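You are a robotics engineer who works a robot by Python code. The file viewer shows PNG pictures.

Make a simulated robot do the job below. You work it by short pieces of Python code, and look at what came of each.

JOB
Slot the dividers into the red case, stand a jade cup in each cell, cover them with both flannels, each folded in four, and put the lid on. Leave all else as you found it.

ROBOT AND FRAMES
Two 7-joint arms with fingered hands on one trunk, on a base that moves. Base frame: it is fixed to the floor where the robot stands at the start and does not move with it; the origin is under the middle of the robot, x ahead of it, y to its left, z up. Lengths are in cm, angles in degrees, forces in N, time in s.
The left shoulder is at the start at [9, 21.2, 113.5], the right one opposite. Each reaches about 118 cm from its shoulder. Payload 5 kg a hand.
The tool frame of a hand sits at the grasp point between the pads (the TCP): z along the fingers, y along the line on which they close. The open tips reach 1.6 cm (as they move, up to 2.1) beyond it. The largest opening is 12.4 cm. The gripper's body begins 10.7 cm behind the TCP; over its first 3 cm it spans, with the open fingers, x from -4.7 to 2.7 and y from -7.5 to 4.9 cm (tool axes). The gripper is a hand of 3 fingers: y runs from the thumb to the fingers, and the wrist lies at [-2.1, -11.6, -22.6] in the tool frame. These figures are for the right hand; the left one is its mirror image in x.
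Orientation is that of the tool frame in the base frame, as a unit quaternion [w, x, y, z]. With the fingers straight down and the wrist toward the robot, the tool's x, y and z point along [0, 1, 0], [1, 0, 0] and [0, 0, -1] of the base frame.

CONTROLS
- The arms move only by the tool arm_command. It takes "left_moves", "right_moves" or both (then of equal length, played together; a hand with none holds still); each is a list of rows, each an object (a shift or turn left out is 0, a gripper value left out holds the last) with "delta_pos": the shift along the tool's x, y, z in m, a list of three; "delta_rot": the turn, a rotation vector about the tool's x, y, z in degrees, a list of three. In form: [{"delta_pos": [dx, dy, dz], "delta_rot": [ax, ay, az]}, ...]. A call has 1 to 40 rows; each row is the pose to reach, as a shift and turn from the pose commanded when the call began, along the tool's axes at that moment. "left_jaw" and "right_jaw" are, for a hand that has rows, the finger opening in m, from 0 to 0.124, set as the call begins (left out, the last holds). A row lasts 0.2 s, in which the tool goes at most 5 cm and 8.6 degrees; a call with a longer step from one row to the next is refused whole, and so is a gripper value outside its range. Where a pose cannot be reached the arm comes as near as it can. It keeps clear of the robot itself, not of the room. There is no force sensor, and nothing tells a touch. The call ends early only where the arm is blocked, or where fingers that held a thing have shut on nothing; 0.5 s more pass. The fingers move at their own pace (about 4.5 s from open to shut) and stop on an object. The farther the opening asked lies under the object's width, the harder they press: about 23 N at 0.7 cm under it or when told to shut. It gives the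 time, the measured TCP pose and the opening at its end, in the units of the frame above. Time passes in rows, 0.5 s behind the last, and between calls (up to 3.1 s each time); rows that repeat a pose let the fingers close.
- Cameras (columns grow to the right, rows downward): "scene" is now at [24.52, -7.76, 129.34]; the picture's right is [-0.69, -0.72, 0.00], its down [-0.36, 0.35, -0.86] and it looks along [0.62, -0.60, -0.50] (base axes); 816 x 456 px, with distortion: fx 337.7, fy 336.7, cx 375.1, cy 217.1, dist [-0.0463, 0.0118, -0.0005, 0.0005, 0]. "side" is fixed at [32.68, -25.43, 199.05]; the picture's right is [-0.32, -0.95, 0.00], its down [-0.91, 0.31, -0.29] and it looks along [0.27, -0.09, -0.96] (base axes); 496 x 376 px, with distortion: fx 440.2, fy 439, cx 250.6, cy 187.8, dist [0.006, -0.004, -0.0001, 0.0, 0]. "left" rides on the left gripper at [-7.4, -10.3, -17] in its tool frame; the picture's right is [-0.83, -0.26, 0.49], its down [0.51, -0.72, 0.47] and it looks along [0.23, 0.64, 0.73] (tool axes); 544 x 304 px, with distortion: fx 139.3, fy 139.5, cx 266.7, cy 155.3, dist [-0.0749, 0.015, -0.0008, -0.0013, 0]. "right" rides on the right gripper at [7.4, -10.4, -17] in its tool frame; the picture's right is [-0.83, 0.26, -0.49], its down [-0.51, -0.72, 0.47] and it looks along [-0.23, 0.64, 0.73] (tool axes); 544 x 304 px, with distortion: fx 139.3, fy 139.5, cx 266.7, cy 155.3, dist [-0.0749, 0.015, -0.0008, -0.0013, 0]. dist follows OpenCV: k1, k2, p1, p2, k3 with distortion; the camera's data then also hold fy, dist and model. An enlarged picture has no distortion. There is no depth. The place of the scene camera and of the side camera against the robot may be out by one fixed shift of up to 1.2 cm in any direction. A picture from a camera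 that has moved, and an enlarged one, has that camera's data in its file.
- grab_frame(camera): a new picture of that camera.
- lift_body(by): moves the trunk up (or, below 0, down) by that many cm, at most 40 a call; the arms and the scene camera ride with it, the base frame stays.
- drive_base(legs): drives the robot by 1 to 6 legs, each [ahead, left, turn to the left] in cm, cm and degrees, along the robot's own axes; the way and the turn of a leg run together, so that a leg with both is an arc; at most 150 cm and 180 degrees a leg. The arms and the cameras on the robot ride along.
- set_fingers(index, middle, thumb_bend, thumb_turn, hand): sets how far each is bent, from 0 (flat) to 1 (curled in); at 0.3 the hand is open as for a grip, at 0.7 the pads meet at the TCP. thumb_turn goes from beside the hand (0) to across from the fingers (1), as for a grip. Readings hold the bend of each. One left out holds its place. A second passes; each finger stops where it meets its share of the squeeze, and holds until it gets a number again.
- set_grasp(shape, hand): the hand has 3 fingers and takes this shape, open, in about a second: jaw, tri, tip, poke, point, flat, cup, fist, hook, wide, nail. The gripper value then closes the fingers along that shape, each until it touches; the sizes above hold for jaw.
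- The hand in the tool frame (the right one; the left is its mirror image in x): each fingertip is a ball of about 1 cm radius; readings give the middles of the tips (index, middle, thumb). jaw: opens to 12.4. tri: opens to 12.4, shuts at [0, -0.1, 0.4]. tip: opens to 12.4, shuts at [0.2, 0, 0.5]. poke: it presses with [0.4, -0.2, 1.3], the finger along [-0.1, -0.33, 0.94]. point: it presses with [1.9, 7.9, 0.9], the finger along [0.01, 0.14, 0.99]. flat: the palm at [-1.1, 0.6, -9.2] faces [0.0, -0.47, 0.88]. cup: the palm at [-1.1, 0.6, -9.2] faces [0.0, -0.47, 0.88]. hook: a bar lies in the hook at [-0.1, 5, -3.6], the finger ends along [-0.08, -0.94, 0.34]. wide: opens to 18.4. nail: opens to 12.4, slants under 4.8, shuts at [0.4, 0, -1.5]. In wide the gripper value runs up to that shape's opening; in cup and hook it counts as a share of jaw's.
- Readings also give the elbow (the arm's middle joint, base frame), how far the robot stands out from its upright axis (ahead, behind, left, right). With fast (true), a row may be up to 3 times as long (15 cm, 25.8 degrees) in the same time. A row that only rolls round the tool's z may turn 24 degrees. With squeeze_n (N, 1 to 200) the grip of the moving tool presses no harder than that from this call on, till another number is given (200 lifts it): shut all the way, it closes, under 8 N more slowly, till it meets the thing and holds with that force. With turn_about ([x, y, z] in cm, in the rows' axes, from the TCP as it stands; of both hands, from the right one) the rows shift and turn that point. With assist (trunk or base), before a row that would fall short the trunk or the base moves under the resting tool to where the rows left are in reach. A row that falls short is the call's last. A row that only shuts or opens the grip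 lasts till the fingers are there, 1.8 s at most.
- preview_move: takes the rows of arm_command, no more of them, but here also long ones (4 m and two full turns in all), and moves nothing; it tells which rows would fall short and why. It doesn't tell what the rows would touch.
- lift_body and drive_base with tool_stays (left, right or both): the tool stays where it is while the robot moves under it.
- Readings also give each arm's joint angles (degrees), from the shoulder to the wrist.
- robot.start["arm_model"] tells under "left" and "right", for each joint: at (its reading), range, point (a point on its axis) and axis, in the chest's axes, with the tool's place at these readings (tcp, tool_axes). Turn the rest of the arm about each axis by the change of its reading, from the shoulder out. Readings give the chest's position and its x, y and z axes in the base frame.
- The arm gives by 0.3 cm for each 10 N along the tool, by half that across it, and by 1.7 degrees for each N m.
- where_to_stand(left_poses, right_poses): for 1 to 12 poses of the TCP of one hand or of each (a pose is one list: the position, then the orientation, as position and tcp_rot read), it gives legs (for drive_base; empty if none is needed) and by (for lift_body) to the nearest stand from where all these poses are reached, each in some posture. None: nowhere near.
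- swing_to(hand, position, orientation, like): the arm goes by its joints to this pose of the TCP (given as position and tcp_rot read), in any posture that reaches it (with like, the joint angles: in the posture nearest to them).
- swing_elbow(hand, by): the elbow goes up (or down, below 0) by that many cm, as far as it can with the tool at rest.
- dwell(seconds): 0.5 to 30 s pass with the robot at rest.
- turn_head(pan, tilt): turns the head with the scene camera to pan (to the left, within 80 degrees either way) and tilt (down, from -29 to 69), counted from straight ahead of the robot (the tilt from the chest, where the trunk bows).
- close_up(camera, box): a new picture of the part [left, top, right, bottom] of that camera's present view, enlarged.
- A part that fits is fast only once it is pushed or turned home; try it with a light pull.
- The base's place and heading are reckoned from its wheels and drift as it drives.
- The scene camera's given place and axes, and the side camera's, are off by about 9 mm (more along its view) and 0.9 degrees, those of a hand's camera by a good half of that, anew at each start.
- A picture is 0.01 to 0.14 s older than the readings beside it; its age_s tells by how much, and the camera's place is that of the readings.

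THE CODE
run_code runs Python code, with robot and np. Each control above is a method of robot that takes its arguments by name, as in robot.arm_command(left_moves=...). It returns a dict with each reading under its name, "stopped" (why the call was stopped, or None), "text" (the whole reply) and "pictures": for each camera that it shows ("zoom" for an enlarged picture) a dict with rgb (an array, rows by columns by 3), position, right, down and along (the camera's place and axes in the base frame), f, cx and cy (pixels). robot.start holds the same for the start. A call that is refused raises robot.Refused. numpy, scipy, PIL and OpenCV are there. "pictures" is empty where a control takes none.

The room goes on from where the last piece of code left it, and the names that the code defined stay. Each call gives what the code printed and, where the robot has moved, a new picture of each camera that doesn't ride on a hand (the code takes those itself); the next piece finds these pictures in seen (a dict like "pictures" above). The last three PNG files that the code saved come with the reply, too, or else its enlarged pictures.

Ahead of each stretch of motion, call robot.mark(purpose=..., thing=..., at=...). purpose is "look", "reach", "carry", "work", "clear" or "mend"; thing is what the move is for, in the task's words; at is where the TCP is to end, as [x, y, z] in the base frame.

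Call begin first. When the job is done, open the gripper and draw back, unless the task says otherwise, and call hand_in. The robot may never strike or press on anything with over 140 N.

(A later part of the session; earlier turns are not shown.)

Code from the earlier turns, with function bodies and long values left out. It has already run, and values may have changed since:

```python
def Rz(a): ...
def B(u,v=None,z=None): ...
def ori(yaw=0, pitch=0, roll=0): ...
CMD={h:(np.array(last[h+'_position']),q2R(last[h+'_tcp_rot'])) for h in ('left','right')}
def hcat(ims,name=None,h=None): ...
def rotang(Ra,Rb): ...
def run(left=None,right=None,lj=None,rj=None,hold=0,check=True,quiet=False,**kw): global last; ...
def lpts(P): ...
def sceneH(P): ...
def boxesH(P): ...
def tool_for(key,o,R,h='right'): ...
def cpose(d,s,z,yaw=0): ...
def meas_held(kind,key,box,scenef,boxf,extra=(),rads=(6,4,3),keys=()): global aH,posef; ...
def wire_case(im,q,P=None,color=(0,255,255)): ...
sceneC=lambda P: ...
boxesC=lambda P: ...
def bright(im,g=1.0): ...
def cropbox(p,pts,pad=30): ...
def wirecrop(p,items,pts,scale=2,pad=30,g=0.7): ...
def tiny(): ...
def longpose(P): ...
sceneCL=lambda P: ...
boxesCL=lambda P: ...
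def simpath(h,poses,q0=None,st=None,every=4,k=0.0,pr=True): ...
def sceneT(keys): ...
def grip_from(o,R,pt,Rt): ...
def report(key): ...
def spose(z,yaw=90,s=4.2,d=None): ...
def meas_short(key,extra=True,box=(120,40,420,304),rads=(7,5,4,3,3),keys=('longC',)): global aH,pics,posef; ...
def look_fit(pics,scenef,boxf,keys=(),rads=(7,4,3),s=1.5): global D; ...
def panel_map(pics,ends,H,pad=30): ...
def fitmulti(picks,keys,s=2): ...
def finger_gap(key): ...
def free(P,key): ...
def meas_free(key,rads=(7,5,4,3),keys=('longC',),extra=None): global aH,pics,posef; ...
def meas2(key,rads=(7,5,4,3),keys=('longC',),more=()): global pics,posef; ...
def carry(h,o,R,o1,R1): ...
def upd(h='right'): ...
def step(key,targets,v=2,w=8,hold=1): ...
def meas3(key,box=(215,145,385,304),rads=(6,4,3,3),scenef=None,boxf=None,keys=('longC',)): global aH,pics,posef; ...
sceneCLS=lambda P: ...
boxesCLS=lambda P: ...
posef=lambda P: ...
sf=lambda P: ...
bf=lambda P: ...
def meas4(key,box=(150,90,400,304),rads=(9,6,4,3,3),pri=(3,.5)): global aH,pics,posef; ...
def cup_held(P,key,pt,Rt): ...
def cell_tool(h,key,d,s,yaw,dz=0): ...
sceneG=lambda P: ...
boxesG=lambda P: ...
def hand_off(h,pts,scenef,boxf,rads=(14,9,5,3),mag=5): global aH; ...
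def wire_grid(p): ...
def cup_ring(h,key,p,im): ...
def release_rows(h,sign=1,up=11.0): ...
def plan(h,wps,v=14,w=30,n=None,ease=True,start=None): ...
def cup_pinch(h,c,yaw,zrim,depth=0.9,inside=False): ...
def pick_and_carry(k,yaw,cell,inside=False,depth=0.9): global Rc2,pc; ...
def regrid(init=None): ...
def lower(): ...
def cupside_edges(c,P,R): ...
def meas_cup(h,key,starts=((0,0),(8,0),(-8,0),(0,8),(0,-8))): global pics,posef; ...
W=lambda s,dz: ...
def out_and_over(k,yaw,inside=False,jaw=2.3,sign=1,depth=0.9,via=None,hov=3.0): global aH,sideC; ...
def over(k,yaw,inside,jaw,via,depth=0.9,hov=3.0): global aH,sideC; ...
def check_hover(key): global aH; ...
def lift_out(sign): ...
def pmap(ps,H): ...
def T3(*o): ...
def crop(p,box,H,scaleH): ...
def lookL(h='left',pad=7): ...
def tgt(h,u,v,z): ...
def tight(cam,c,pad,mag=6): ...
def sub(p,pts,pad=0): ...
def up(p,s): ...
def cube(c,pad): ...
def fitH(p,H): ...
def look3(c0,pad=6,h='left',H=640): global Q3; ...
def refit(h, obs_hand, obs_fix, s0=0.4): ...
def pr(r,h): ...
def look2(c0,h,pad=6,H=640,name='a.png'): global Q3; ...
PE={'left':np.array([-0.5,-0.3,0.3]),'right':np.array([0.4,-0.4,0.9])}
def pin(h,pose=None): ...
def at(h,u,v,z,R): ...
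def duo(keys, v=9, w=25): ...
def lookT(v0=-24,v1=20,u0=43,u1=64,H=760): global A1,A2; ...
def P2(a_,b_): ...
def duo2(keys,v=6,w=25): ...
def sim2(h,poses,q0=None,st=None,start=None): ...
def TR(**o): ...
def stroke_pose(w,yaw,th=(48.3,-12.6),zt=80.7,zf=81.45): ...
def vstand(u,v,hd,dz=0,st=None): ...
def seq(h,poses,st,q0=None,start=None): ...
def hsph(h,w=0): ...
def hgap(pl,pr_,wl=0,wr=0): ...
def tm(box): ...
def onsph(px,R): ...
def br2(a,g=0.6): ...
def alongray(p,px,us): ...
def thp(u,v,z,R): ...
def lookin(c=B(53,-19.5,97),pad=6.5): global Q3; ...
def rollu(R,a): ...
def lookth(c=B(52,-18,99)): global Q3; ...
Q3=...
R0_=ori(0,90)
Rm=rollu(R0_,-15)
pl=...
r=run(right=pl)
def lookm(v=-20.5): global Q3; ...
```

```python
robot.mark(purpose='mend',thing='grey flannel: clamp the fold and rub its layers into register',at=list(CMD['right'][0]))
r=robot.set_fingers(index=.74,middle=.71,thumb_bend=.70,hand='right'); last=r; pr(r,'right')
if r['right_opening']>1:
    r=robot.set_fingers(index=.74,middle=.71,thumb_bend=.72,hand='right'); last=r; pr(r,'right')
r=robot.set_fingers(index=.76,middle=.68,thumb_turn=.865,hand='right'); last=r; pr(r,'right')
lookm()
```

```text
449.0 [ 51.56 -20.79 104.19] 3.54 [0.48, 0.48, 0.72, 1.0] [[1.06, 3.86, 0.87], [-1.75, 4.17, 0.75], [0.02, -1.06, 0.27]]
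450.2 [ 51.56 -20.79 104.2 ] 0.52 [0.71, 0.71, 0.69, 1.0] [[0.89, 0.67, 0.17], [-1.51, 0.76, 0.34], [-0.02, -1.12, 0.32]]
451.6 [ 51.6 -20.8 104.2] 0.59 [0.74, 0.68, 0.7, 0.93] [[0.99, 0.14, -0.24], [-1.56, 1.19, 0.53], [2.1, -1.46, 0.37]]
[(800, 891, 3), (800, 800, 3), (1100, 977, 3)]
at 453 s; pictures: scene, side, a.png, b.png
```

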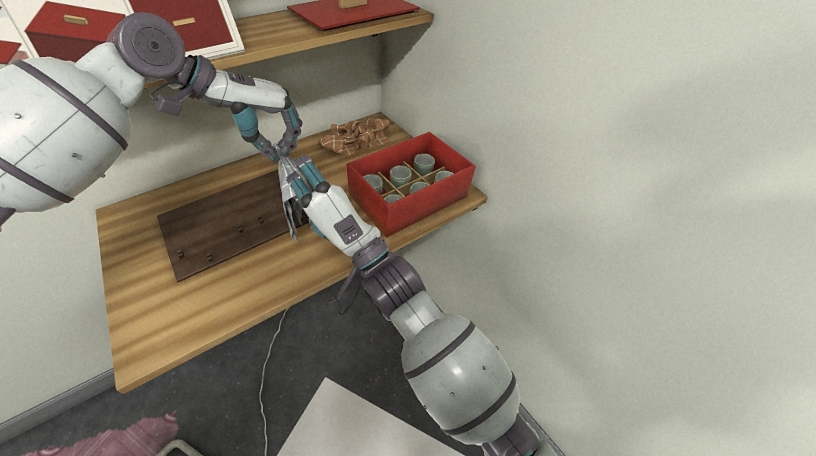

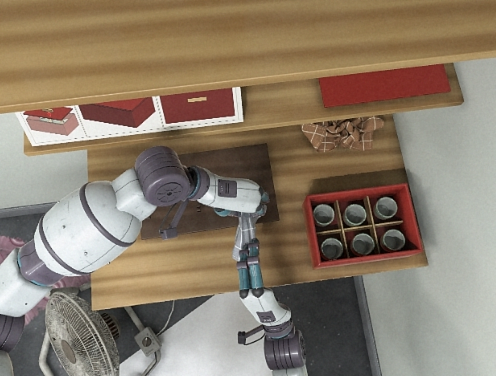

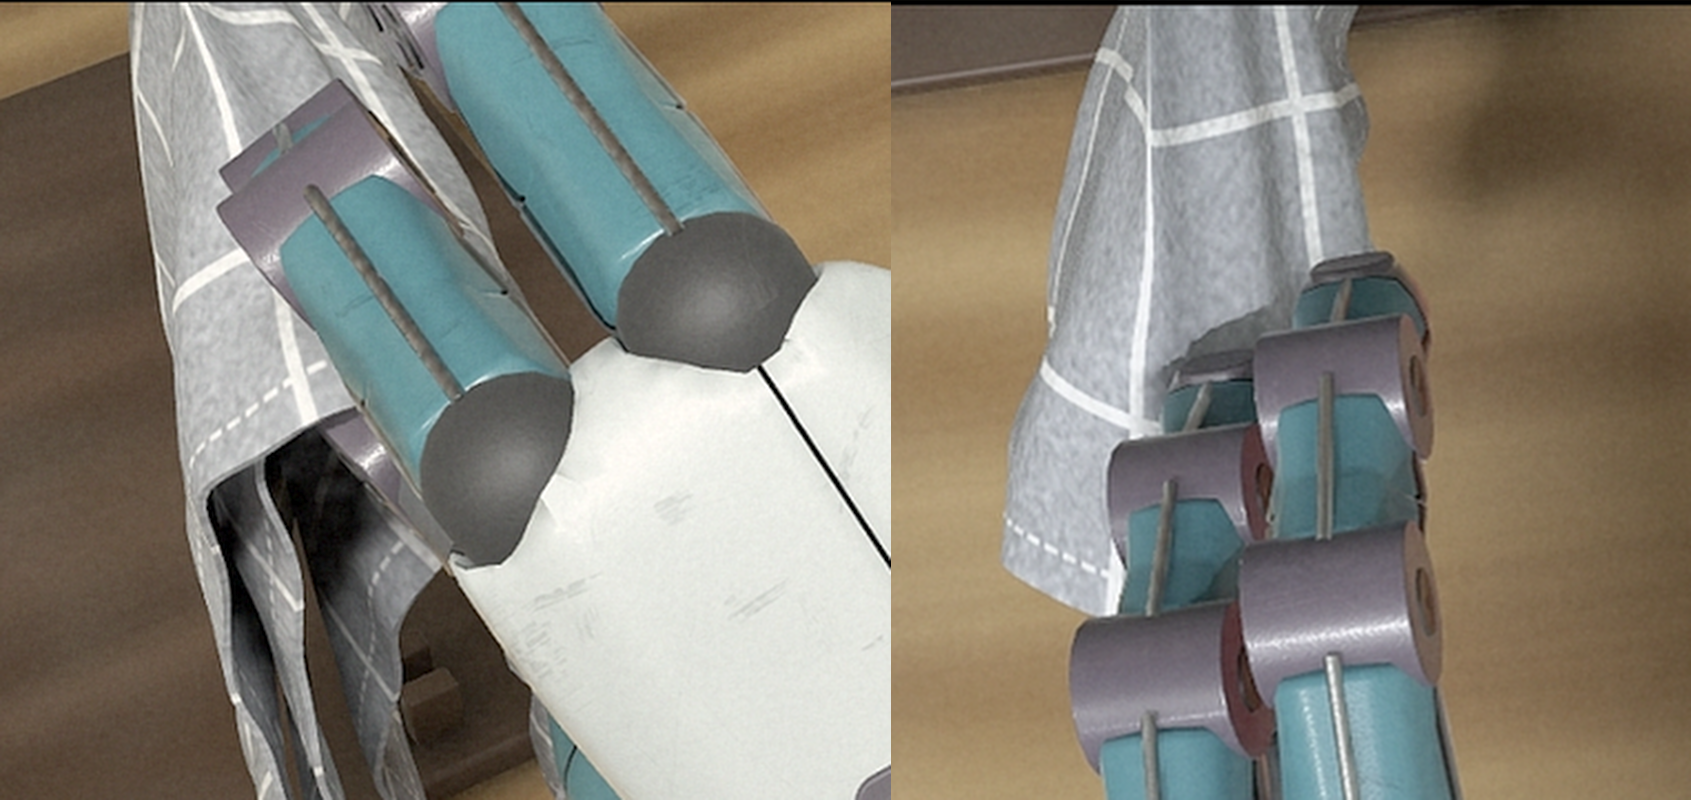

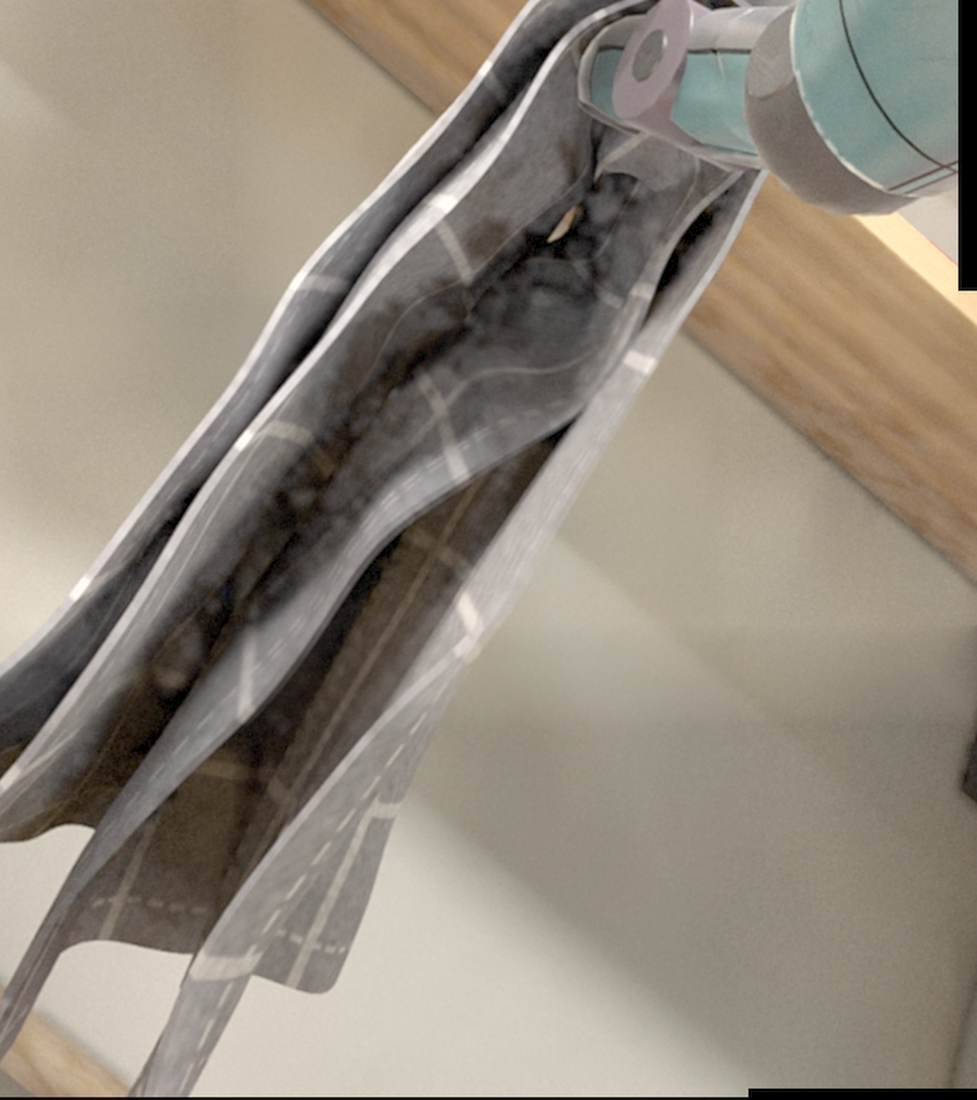

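```python
PE['right']=np.array([1.5,-0.7,0.1]); PE['left']=np.array([-0.4,-0.35,0.2])
print(pin('left'),pin('right'))
def orz(y,p,a=-15): return ori(y,p)@Rz(a)
print(rotang(orz(0,90),CMD['right'][1]))
UL,UR=60.8,52.7
keys=[((60.3,-24,109),(52.1,-24,109),ori(-90,12),orz(-3,82),7),((UL,-42,110.3),(UR,-42,110.3),ori(-82,22),orz(-10,78),11),((UL,-60.5,109.5),(UR,-60.5,109.5),ori(-75,30),orz(-16,75),9)]
pl_,pr_=duo2(keys,v=9)
print(len(pl_),min(hgap(a,b) for a,b in zip(pl_,pr_)))
ol=simpath('left',pl_,every=8); orr=simpath('right',pr_,every=8)
K2=[(-61,104.3,ori(-75,30),orz(-16,75)),(-60,102.3,ori(-75,29),orz(-15,73)),(-56,98,ori(-78,25),orz(-10,65)),(-51,94.2,ori(-82,20),orz(0,50)),(-46.5,91.7,ori(-86,14),orz(10,28)),(-42.7,90.4,ori(-88,8),orz(18,16))]
seq('left',[at('left',UL,v,z,Rl) for v,z,Rl,Rr in K2],last,q0=ol[-1][0]); seq('right',[at('right',UR,v,z,Rr) for v,z,Rl,Rr in K2],last,q0=orr[-1][0])
print([hgap(at('left',UL,v,z,Rl),at('right',UR,v,z,Rr)) for v,z,Rl,Rr in K2])
```

```text
[ 59.21 -19.82 103.98] [ 51.21 -19.06 102.85]
1.6484365426186515e-14
28 (np.float64(4.8), (8, 10))
   7 [ 61. -25. 109.] [ 90  28 -58  88  88 -64 -24] m 51 e 0.0 elb [ 44.  29. 115.] wr [ 63.  -9. 129.]
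   15 [ 62. -42. 111.] [ 92  13 -60  76  76 -51 -14] m 36 e 0.0 elb [ 44.  16. 115.] wr [ 61. -23. 127.]
   23 [ 62. -57. 110.] [ 93  -2 -61  60  68 -40 -11] m 21 e 0.0 elb [ 41.   4. 116.] wr [ 59. -36. 125.]
   27 [ 62. -61. 110.] [ 94  -7 -61  54  67 -36 -11] m 16 e 0.0 elb [ 39.   0. 116.] wr [ 58. -39. 124.]
   7 [ 53. -26. 111.] [ 26  18 -14 123  -1  -3   5] m 21 e 0.0 elb [-11. -34.  84.] wr [ 28. -30. 103.]
   15 [ 53. -44. 112.] [ 28  30  -4 117   6  -4  11] m 27 e 0.0 elb [-12. -44.  88.] wr [ 28. -45. 106.]
   23 [ 53. -58. 111.] [ 30  39   0 107  11   1  16] m 37 e 0.0 elb [-14. -51.  93.] wr [ 28. -57. 107.]
   27 [ 53. -62. 111.] [ 31  41   1 103  12   2  17] m 41 e 0.0 elb [-14. -52.  94.] wr [ 28. -60. 106.]
left [ 62. -61. 105.] q [ 91  -8 -62  51  68 -32 -15] minm 15 e 0.0 0 elb [ 38.  -1. 114.] fa [ 46. -13. 114.] wr [ 58. -40. 118.]
left [ 62. -60. 103.] q [ 89  -7 -62  52  67 -33 -15] minm 16 e 0.0 0 elb [ 38.   0. 113.] fa [ 47. -12. 113.] wr [ 58. -39. 117.]
left [ 62. -56.  98.] q [ 87  -3 -63  54  72 -36 -21] minm 17 e 0.0 0 elb [ 39.   3. 111.] fa [ 47.  -9. 111.] wr [ 59. -36. 114.]
left [ 62. -51.  94.] q [ 86   0 -64  57  76 -42 -27] minm 20 e 0.0 0 elb [ 40.   6. 110.] fa [ 48.  -5. 109.] wr [ 61. -32. 112.]
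left [ 62. -47.  92.] q [ 86   3 -65  58  79 -48 -31] minm 24 e 0.0 0 elb [ 40.   8. 110.] fa [ 49.  -3. 109.] wr [ 63. -30. 111.]
left [ 62. -43.  91.] q [ 87   5 -67  59  79 -53 -30] minm 27 e 0.0 0 elb [ 41.  10. 110.] fa [ 50.  -1. 109.] wr [ 63. -28. 111.]
right [ 53. -63. 106.] q [29 39  0 99 11  8 15] minm 42 e 0.0 0 elb [-14. -51.  93.] fa [ -1. -55.  94.] wr [ 28. -61. 101.]
right [ 53. -62. 104.] q [28 40 -1 99 11  7 16] minm 45 e 0.0 0 elb [-15. -51.  93.] fa [ -1. -55.  94.] wr [ 28. -60. 100.]
right [ 53. -58.  99.] q [ 28  45  -8 100  13   4  19] minm 44 e 0.0 0 elb [-16. -53.  96.] fa [ -2. -57.  95.] wr [ 28. -58.  99.]
right [ 54. -53.  95.] q [ 41  60 -32 101  21   0  29] minm 43 e 0.0 0 elb [-14. -61. 107.] fa [  0. -62. 104.] wr [ 30. -58. 102.]
right [ 54. -48.  93.] q [ 111   65 -116   99   39    1   38] minm 31 e 0.0 0 elb [ -3. -66. 127.] fa [ 10. -65. 121.] wr [ 35. -56. 108.]
right [ 54. -44.  91.] q [ 133   48 -147   96   40    9   52] minm 0 e 1.6 1 elb [  8. -61. 139.] fa [ 19. -61. 130.] wr [ 41. -53. 111.]
[(np.float64(5.1), (8, 8)), (np.float64(5.1), (8, 8)), (np.float64(4.8), (8, 8)), (np.float64(4.1), (8, 9)), (np.float64(2.5), (6, 7)), (np.float64(1.0), (6, 7))]
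at 453 s; pictures: none, as the robot has not moved
```

```python
keys=[((60.3,-24,109),(52.1,-24,109),ori(-90,12),orz(-5,80),7),((UL,-42,110.3),(UR,-42,110.3),ori(-82,22),orz(-17,70),11),((UL,-60.5,109.5),(UR,-60.5,109.5),ori(-78,28),orz(-28,64),9)]
pl_,pr_=duo2(keys,v=9)
print(len(pl_),min(hgap(a,b) for a,b in zip(pl_,pr_)))
ol=simpath('left',pl_,every=80); orr=simpath('right',pr_,every=8)
K2=[(-61,104.3,ori(-78,28),orz(-28,62)),(-60,102.3,ori(-78,27),orz(-27,60)),(-56,98,ori(-80,24),orz(-23,53,-12)),(-51,94.2,ori(-84,19),orz(-16,41,-6)),(-46.5,91.7,ori(-87,13),orz(-8,27,0)),(-42.7,90.4,ori(-89,8),orz(0,16,0))]
seq('left',[at('left',UL,v,z,Rl) for v,z,Rl,Rr in K2],last,q0=ol[-1][0]); seq('right',[at('right',UR,v,z,Rr) for v,z,Rl,Rr in K2],last,q0=orr[-1][0])
print([hgap(at('left',UL,v,z,Rl),at('right',UR,v,z,Rr)) for v,z,Rl,Rr in K2])
```

```text
28 (np.float64(4.8), (8, 8))
   27 [ 62. -61. 110.] [ 95  -8 -60  50  73 -38 -18] m 15 e 0.0 elb [ 39.  -1. 117.] wr [ 59. -40. 124.]
   7 [ 53. -26. 111.] [ 25  16 -13 124  -2  -8   4] m 20 e 0.0 elb [-11. -33.  83.] wr [ 28. -29. 104.]
   15 [ 53. -44. 112.] [ 29  25  -3 122   4 -21   8] m 22 e 0.0 elb [-10. -41.  87.] wr [ 28. -42. 109.]
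   23 [ 53. -58. 111.] [ 32  31   4 114   8 -23  10] m 30 e 0.0 elb [-10. -46.  90.] wr [ 28. -52. 111.]
   27 [ 53. -62. 111.] [ 33  33   5 111   9 -24  11] m 33 e 0.0 elb [-10. -47.  91.] wr [ 28. -55. 111.]
left [ 62. -61. 105.] q [ 92  -9 -61  47  74 -36 -23] minm 14 e 0.0 0 elb [ 38.  -2. 115.] fa [ 47. -13. 115.] wr [ 59. -40. 119.]
left [ 62. -60. 103.] q [ 91  -8 -61  48  73 -36 -23] minm 14 e 0.0 0 elb [ 38.  -1. 114.] fa [ 47. -13. 114.] wr [ 59. -40. 117.]
left [ 62. -56.  98.] q [ 88  -4 -62  52  75 -38 -25] minm 15 e 0.0 0 elb [ 39.   2. 112.] fa [ 47.  -9. 111.] wr [ 60. -36. 114.]
left [ 62. -51.  94.] q [ 86  -1 -63  55  78 -44 -30] minm 19 e 0.0 0 elb [ 39.   5. 110.] fa [ 48.  -6. 109.] wr [ 62. -33. 112.]
left [ 62. -47.  92.] q [ 86   2 -64  56  79 -49 -32] minm 23 e 0.0 0 elb [ 40.   8. 110.] fa [ 49.  -4. 109.] wr [ 63. -30. 111.]
left [ 62. -43.  91.] q [ 87   5 -66  59  80 -54 -32] minm 26 e 0.0 0 elb [ 41.  10. 110.] fa [ 50.  -2. 109.] wr [ 63. -28. 111.]
right [ 53. -63. 106.] q [ 31  32   5 108   8 -20  10] minm 34 e 0.0 0 elb [-11. -46.  90.] fa [  2. -51.  93.] wr [ 29. -56. 107.]
right [ 53. -62. 104.] q [ 30  32   3 108   9 -21  10] minm 36 e 0.0 0 elb [-12. -46.  90.] fa [  2. -51.  93.] wr [ 29. -55. 106.]
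right [ 53. -58.  99.] q [ 29  32   0 109  11 -25  12] minm 35 e 0.0 0 elb [-13. -46.  89.] fa [  1. -49.  92.] wr [ 29. -52. 104.]
right [ 53. -53.  95.] q [ 30  33  -4 110  18 -37  14] minm 34 e 0.0 0 elb [-12. -47.  90.] fa [  2. -49.  93.] wr [ 30. -50. 105.]
right [ 54. -48.  92.] q [ 36  35 -10 110  26 -51  15] minm 33 e 0.0 0 elb [ -9. -49.  92.] fa [  5. -50.  95.] wr [ 33. -48. 107.]
right [ 54. -45.  91.] q [ 43  37 -17 107  36 -61  10] minm 34 e 0.0 0 elb [ -5. -51.  95.] fa [  9. -51.  98.] wr [ 36. -47. 109.]
[(np.float64(4.8), (8, 8)), (np.float64(4.7), (8, 8)), (np.float64(4.5), (8, 8)), (np.float64(4.2), (8, 8)), (np.float64(3.4), (6, 6)), (np.float64(1.9), (6, 7))]
at 453 s; pictures: none, as the robot has not moved
```

```python
robot.mark(purpose='carry',thing='grey flannel: into the red case',at=list(pr_[-1][0]))
r=run(left=pl_,right=pr_,hold=1)
def lookc(c,pad=11):
    global Q3
    Q3=[fitH(tight('scene',c,pad),800),fitH(tight('left',c,pad),800),fitH(tight('right',c,pad),900)]
    Sd=fitH(tight('side',c,pad),800)
    hcat([br2(Q3[0]['rgb'],.8),br2(Sd['rgb'],.8)],'a.png');hcat([br2(Q3[1]['rgb'],.8)],'b.png');hcat([br2(Q3[2]['rgb'],.7)],'c.png');print([q['rgb'].shape for q in Q3])
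lookc(B(56,-60,98))
```

```text
t 459.0 None
left T [ 61.62 -60.67 109.83] err [ 0.05 -0.1   0.03] 0.3 open 0.6 q [101  -6 -76  50  87 -31 -16] elb [ 41.   0. 122.]
  tips [[-0.69, 0.45, -0.1], [1.64, 0.58, 0.17], [-0.24, -1.49, 0.43]] [0.73, 0.72, 0.69, 1.0]
right T [ 52.88 -62.31 110.75] err [-0.   -0.09 -0.05] 0.3 open 0.62 q [ 33  32   5 111   9 -23  10] elb [-10. -47.  91.]
  tips [[0.73, -0.15, -0.38], [-1.56, 1.19, 0.53], [2.34, -1.48, 0.41]] [0.74, 0.68, 0.7, 0.92]
[(800, 740, 3), (800, 792, 3), (900, 874, 3)]
at 460 s; pictures: scene, side, a.png, b.png, c.png
```

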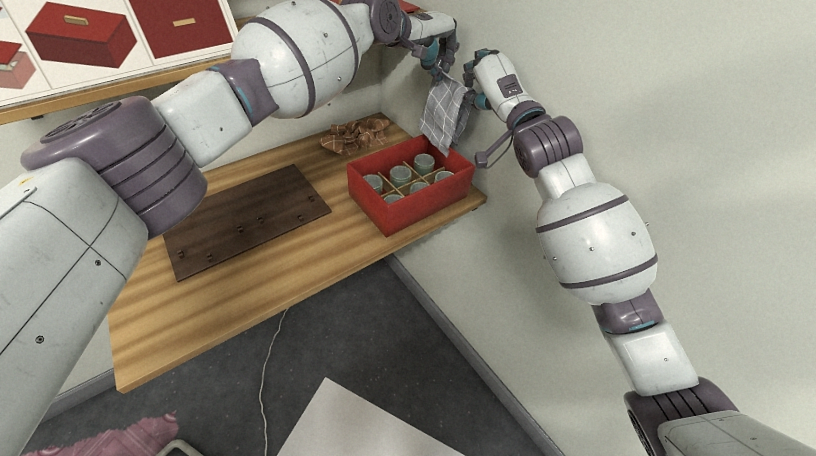

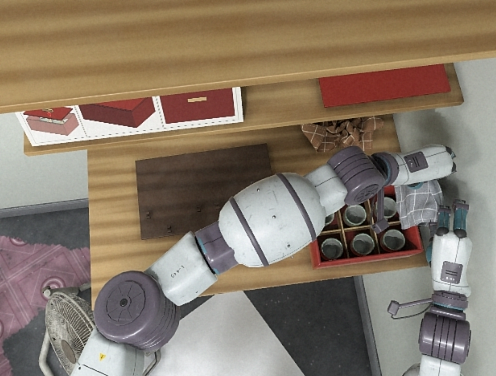

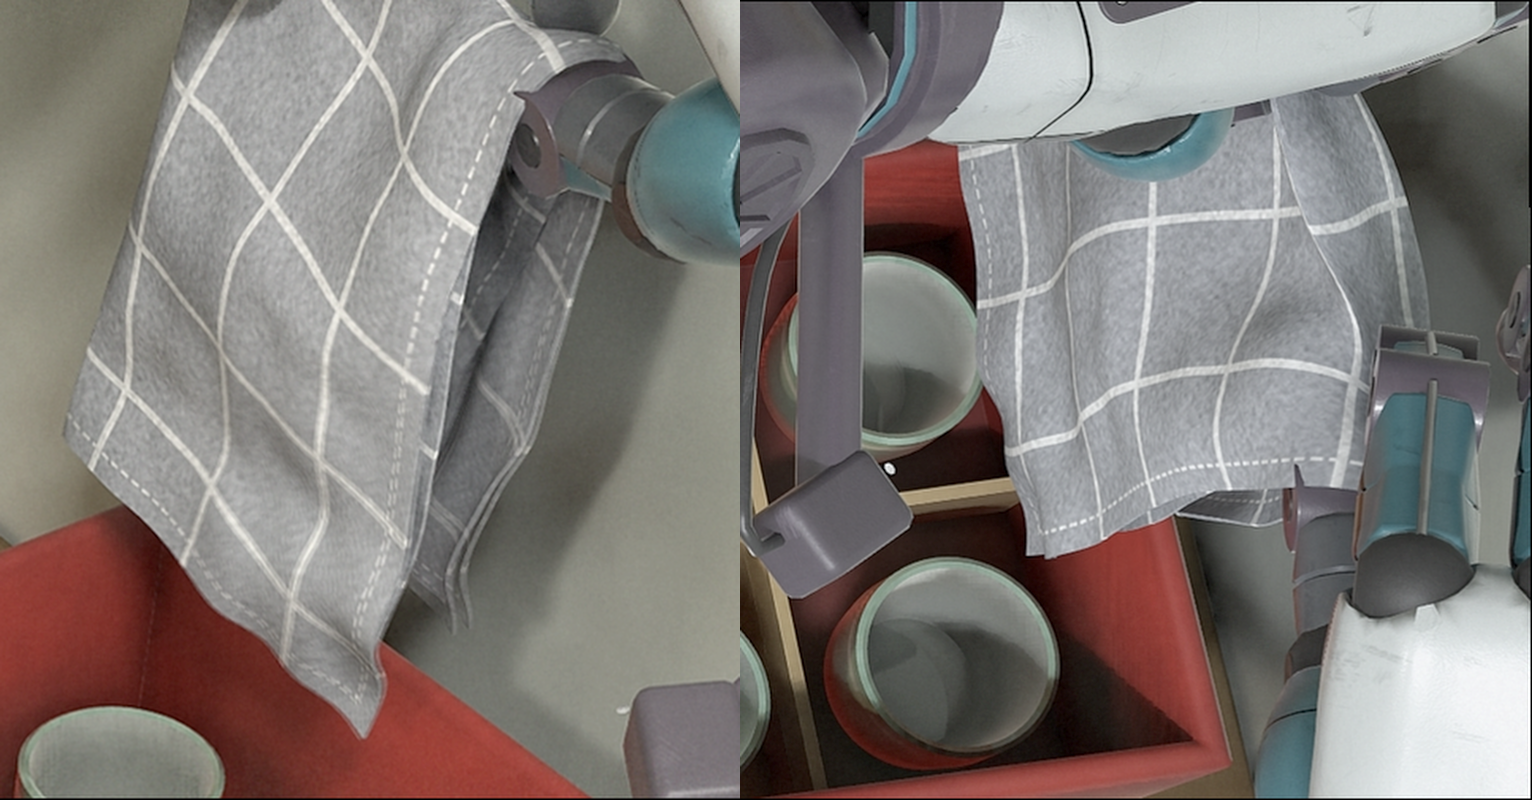

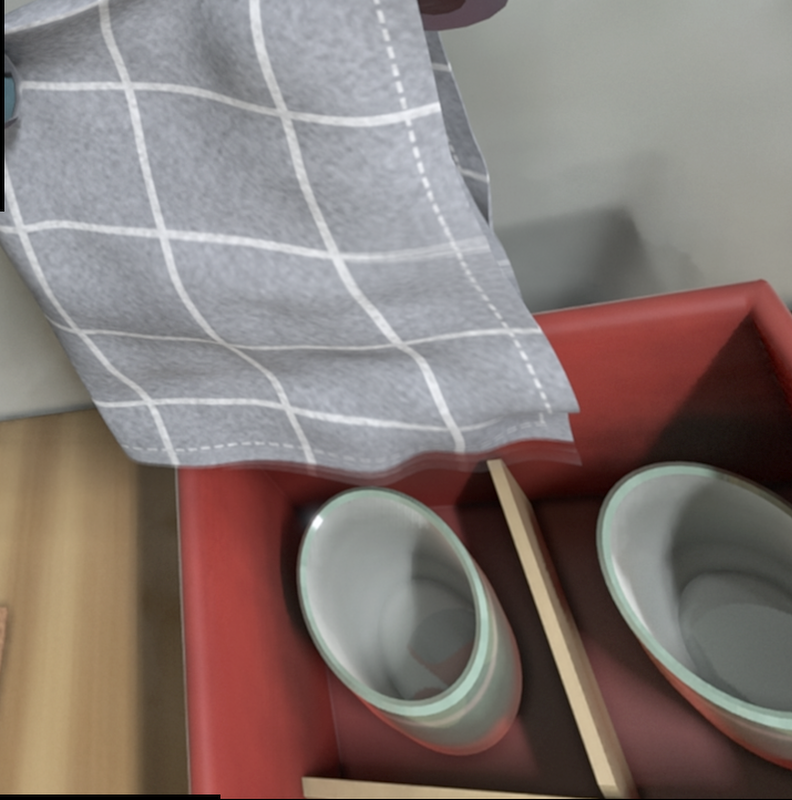

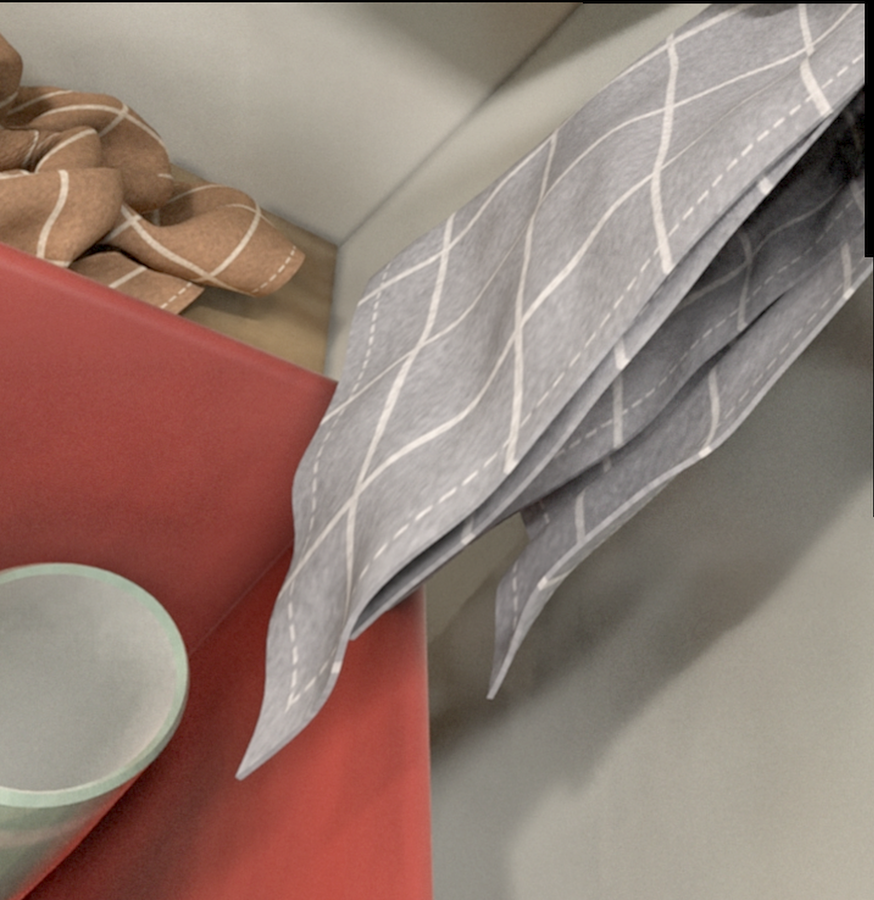

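```python
lookc(B(57,-60,96),10)
Q4=Q3+[fitH(tight('side',B(57,-60,96),10),800)]
```

```text
[(800, 743, 3), (800, 772, 3), (900, 896, 3)]
at 460 s; pictures: a.png, b.png, c.png
```

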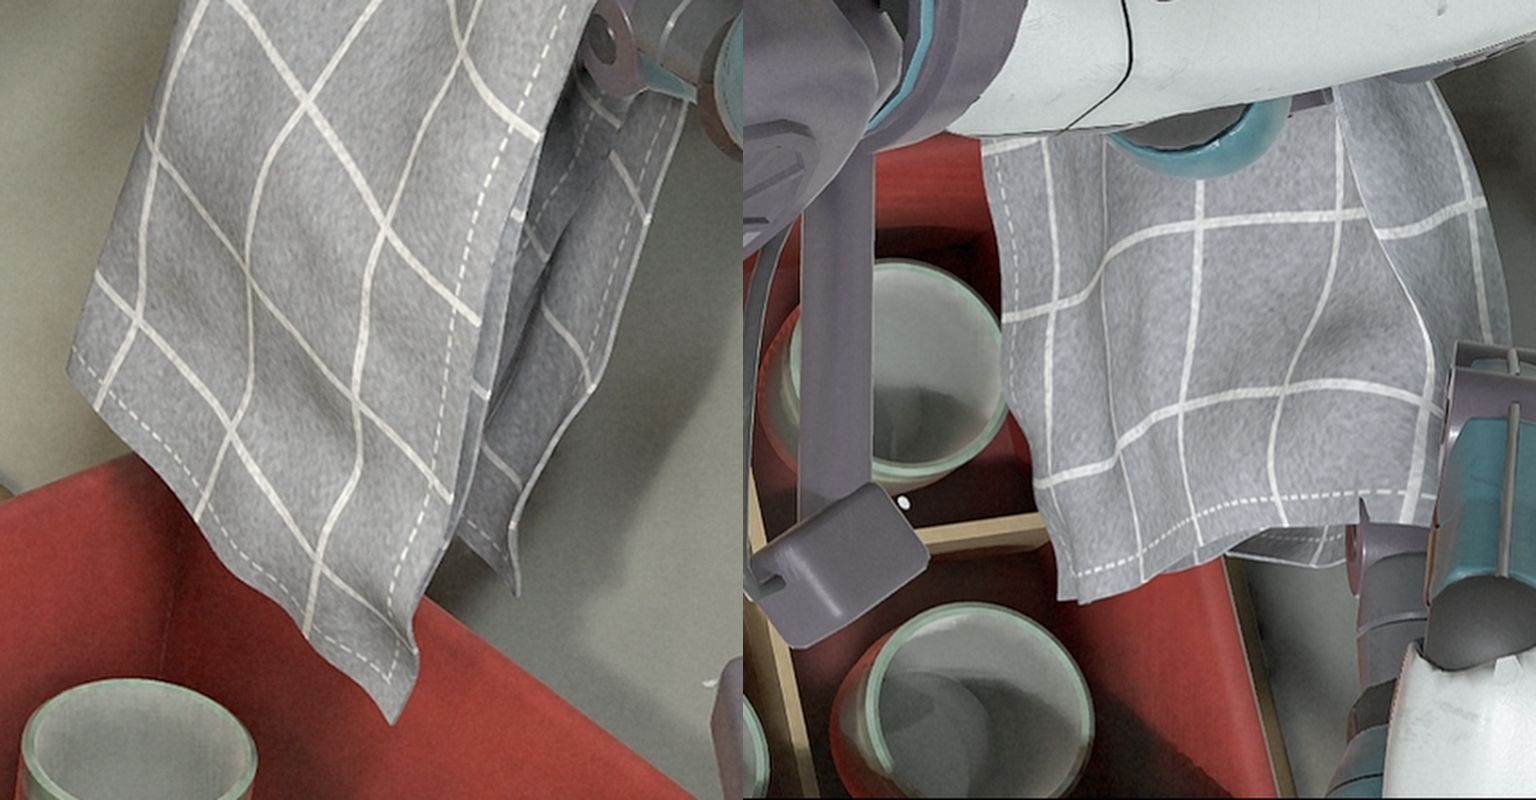

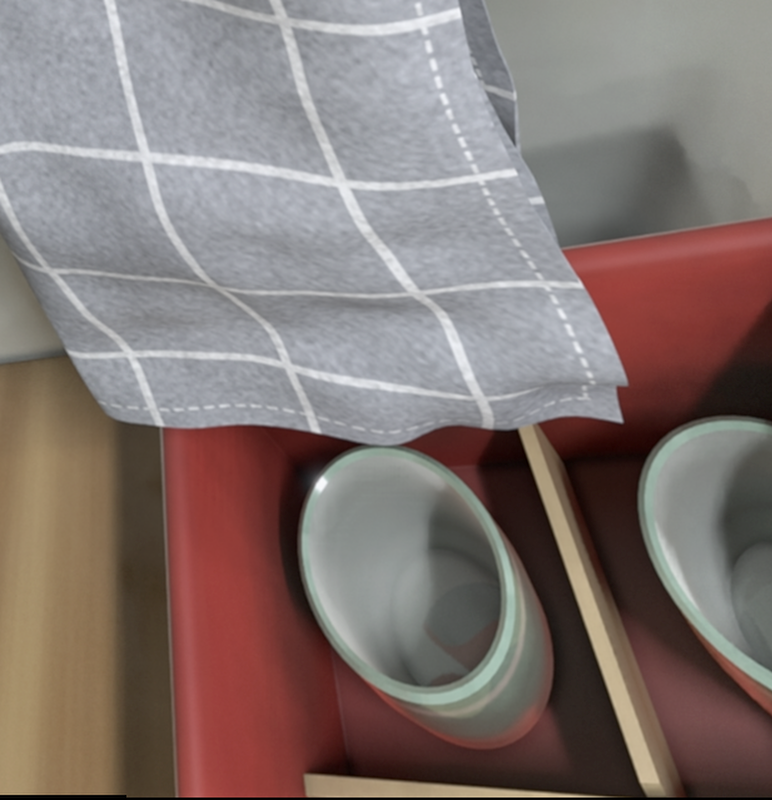

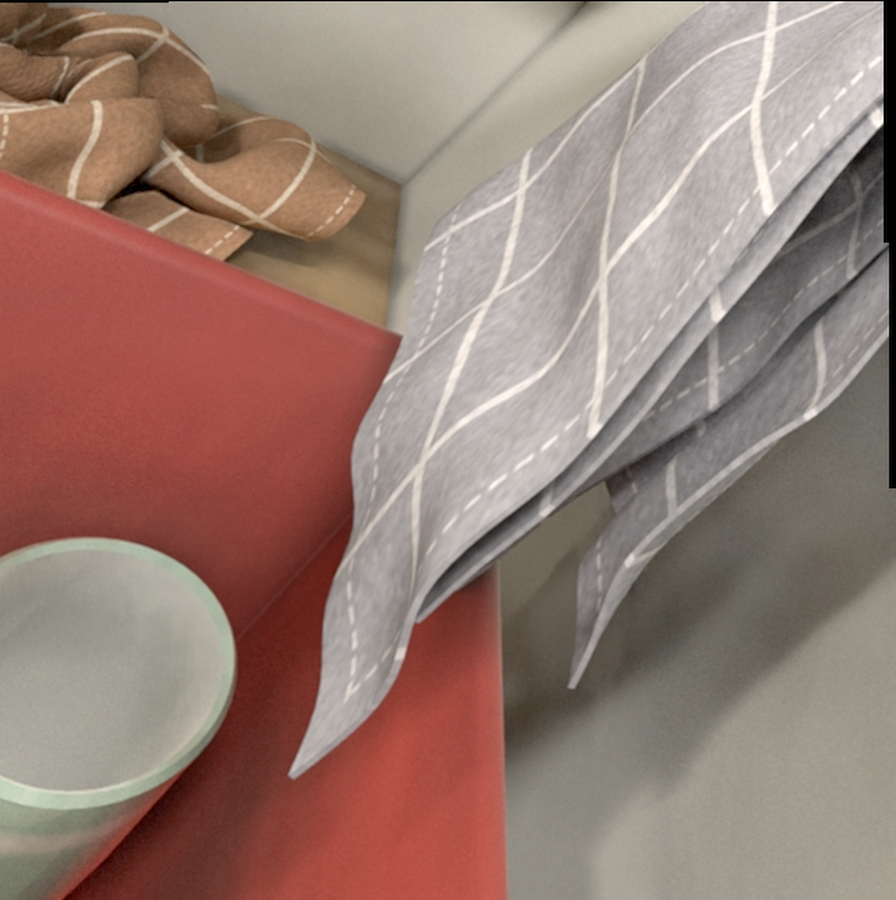

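```python
print('outer bot near',TR(s=(391,724),l=(622,422),r=(291,776)))
print('bot far',TR(s=(66,372),l=(108,418)))
print('outer top near',TR(s=(517,596),r=(572,687)))
print('inner bot near',TR(s=(440,560),r=(420,622)), 'inner bot 2nd',TR(s=(488,396),l=(543,201),r=(719,318)))
print('outer bot 3rd',TR(s=(476,324),l=(516,173),r=(768,212)),'outer bot 4th',TR(s=(540,136),l=(460,14)))
print('inner top mark',TR(s=(545,260),r=(853,277)),'outer top marks',TR(s=(590,388),r=(812,412)))
print(pin('left'),pin('right'))
```

```text
outer bot near (array([ 52.8, -58.5,  91.5]), [0.11, 0.11, 0.2])
bot far (array([ 64.6, -58.3,  94.1]), [0.02, 0.02])
outer top near (array([ 53.9, -63. ,  92.7]), [0.13, 0.13])
inner bot near (array([ 52.9, -58.9,  94.8]), [0.72, 0.72]) inner bot 2nd (array([ 52. , -58.5, 100.2]), [0.07, 0.14, 0.2])
outer bot 3rd (array([ 52.1, -57.9, 102. ]), [0.1, 0.1, 0.2]) outer bot 4th (array([ 51.7, -57.9, 106.2]), [0.07, 0.07])
inner top mark (array([ 54.2, -61.9, 101.2]), [0.18, 0.18]) outer top marks (array([ 51.7, -61.3,  99.7]), [0.16, 0.16])
[ 60.8 -60.5 109.5] [ 52.7 -60.5 109.5]
at 460 s; pictures: none, as the robot has not moved
```

```python
keys=[((UL,-61.3,103.6),(UR,-61.3,104.6),ori(-78,28),orz(-28,62),5),((UL,-60.3,101.2),(UR,-60.0,102.1),ori(-78,27),orz(-27,60)),((UL,-56.3,97.2),(UR,-55.7,97.9),ori(-80,24),orz(-23,53,-12))]
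pl_,pr_=duo2(keys,v=5)
robot.mark(purpose='carry',thing='grey flannel: drape it over the cups',at=list(at('right',UR,-42.3,90.4,orz(0,16,0))[0]))
r=run(left=pl_,right=pr_,hold=1)
lookc(B(56,-56,90),11)
```

```text
t 464.4 None
left T [ 61.5  -56.47  97.45] err [-0.06 -0.06 -0.04] 0.4 open 0.6 q [ 97  -2 -83  51  95 -27 -24] elb [ 41.   3. 117.]
  tips [[-0.61, 0.4, -0.14], [1.64, 0.58, 0.17], [-0.24, -1.49, 0.43]] [0.73, 0.72, 0.69, 1.0]
right T [ 53.01 -57.61  98.98] err [-0.1  -0.07 -0.08] 0.4 open 0.62 q [ 28  31   1 109  11 -25  11] elb [-13. -45.  89.]
  tips [[0.73, -0.15, -0.38], [-1.56, 1.19, 0.53], [2.34, -1.48, 0.41]] [0.74, 0.68, 0.7, 0.92]
[(800, 779, 3), (800, 663, 3), (900, 843, 3)]
at 465 s; pictures: scene, side, a.png, b.png, c.png
```

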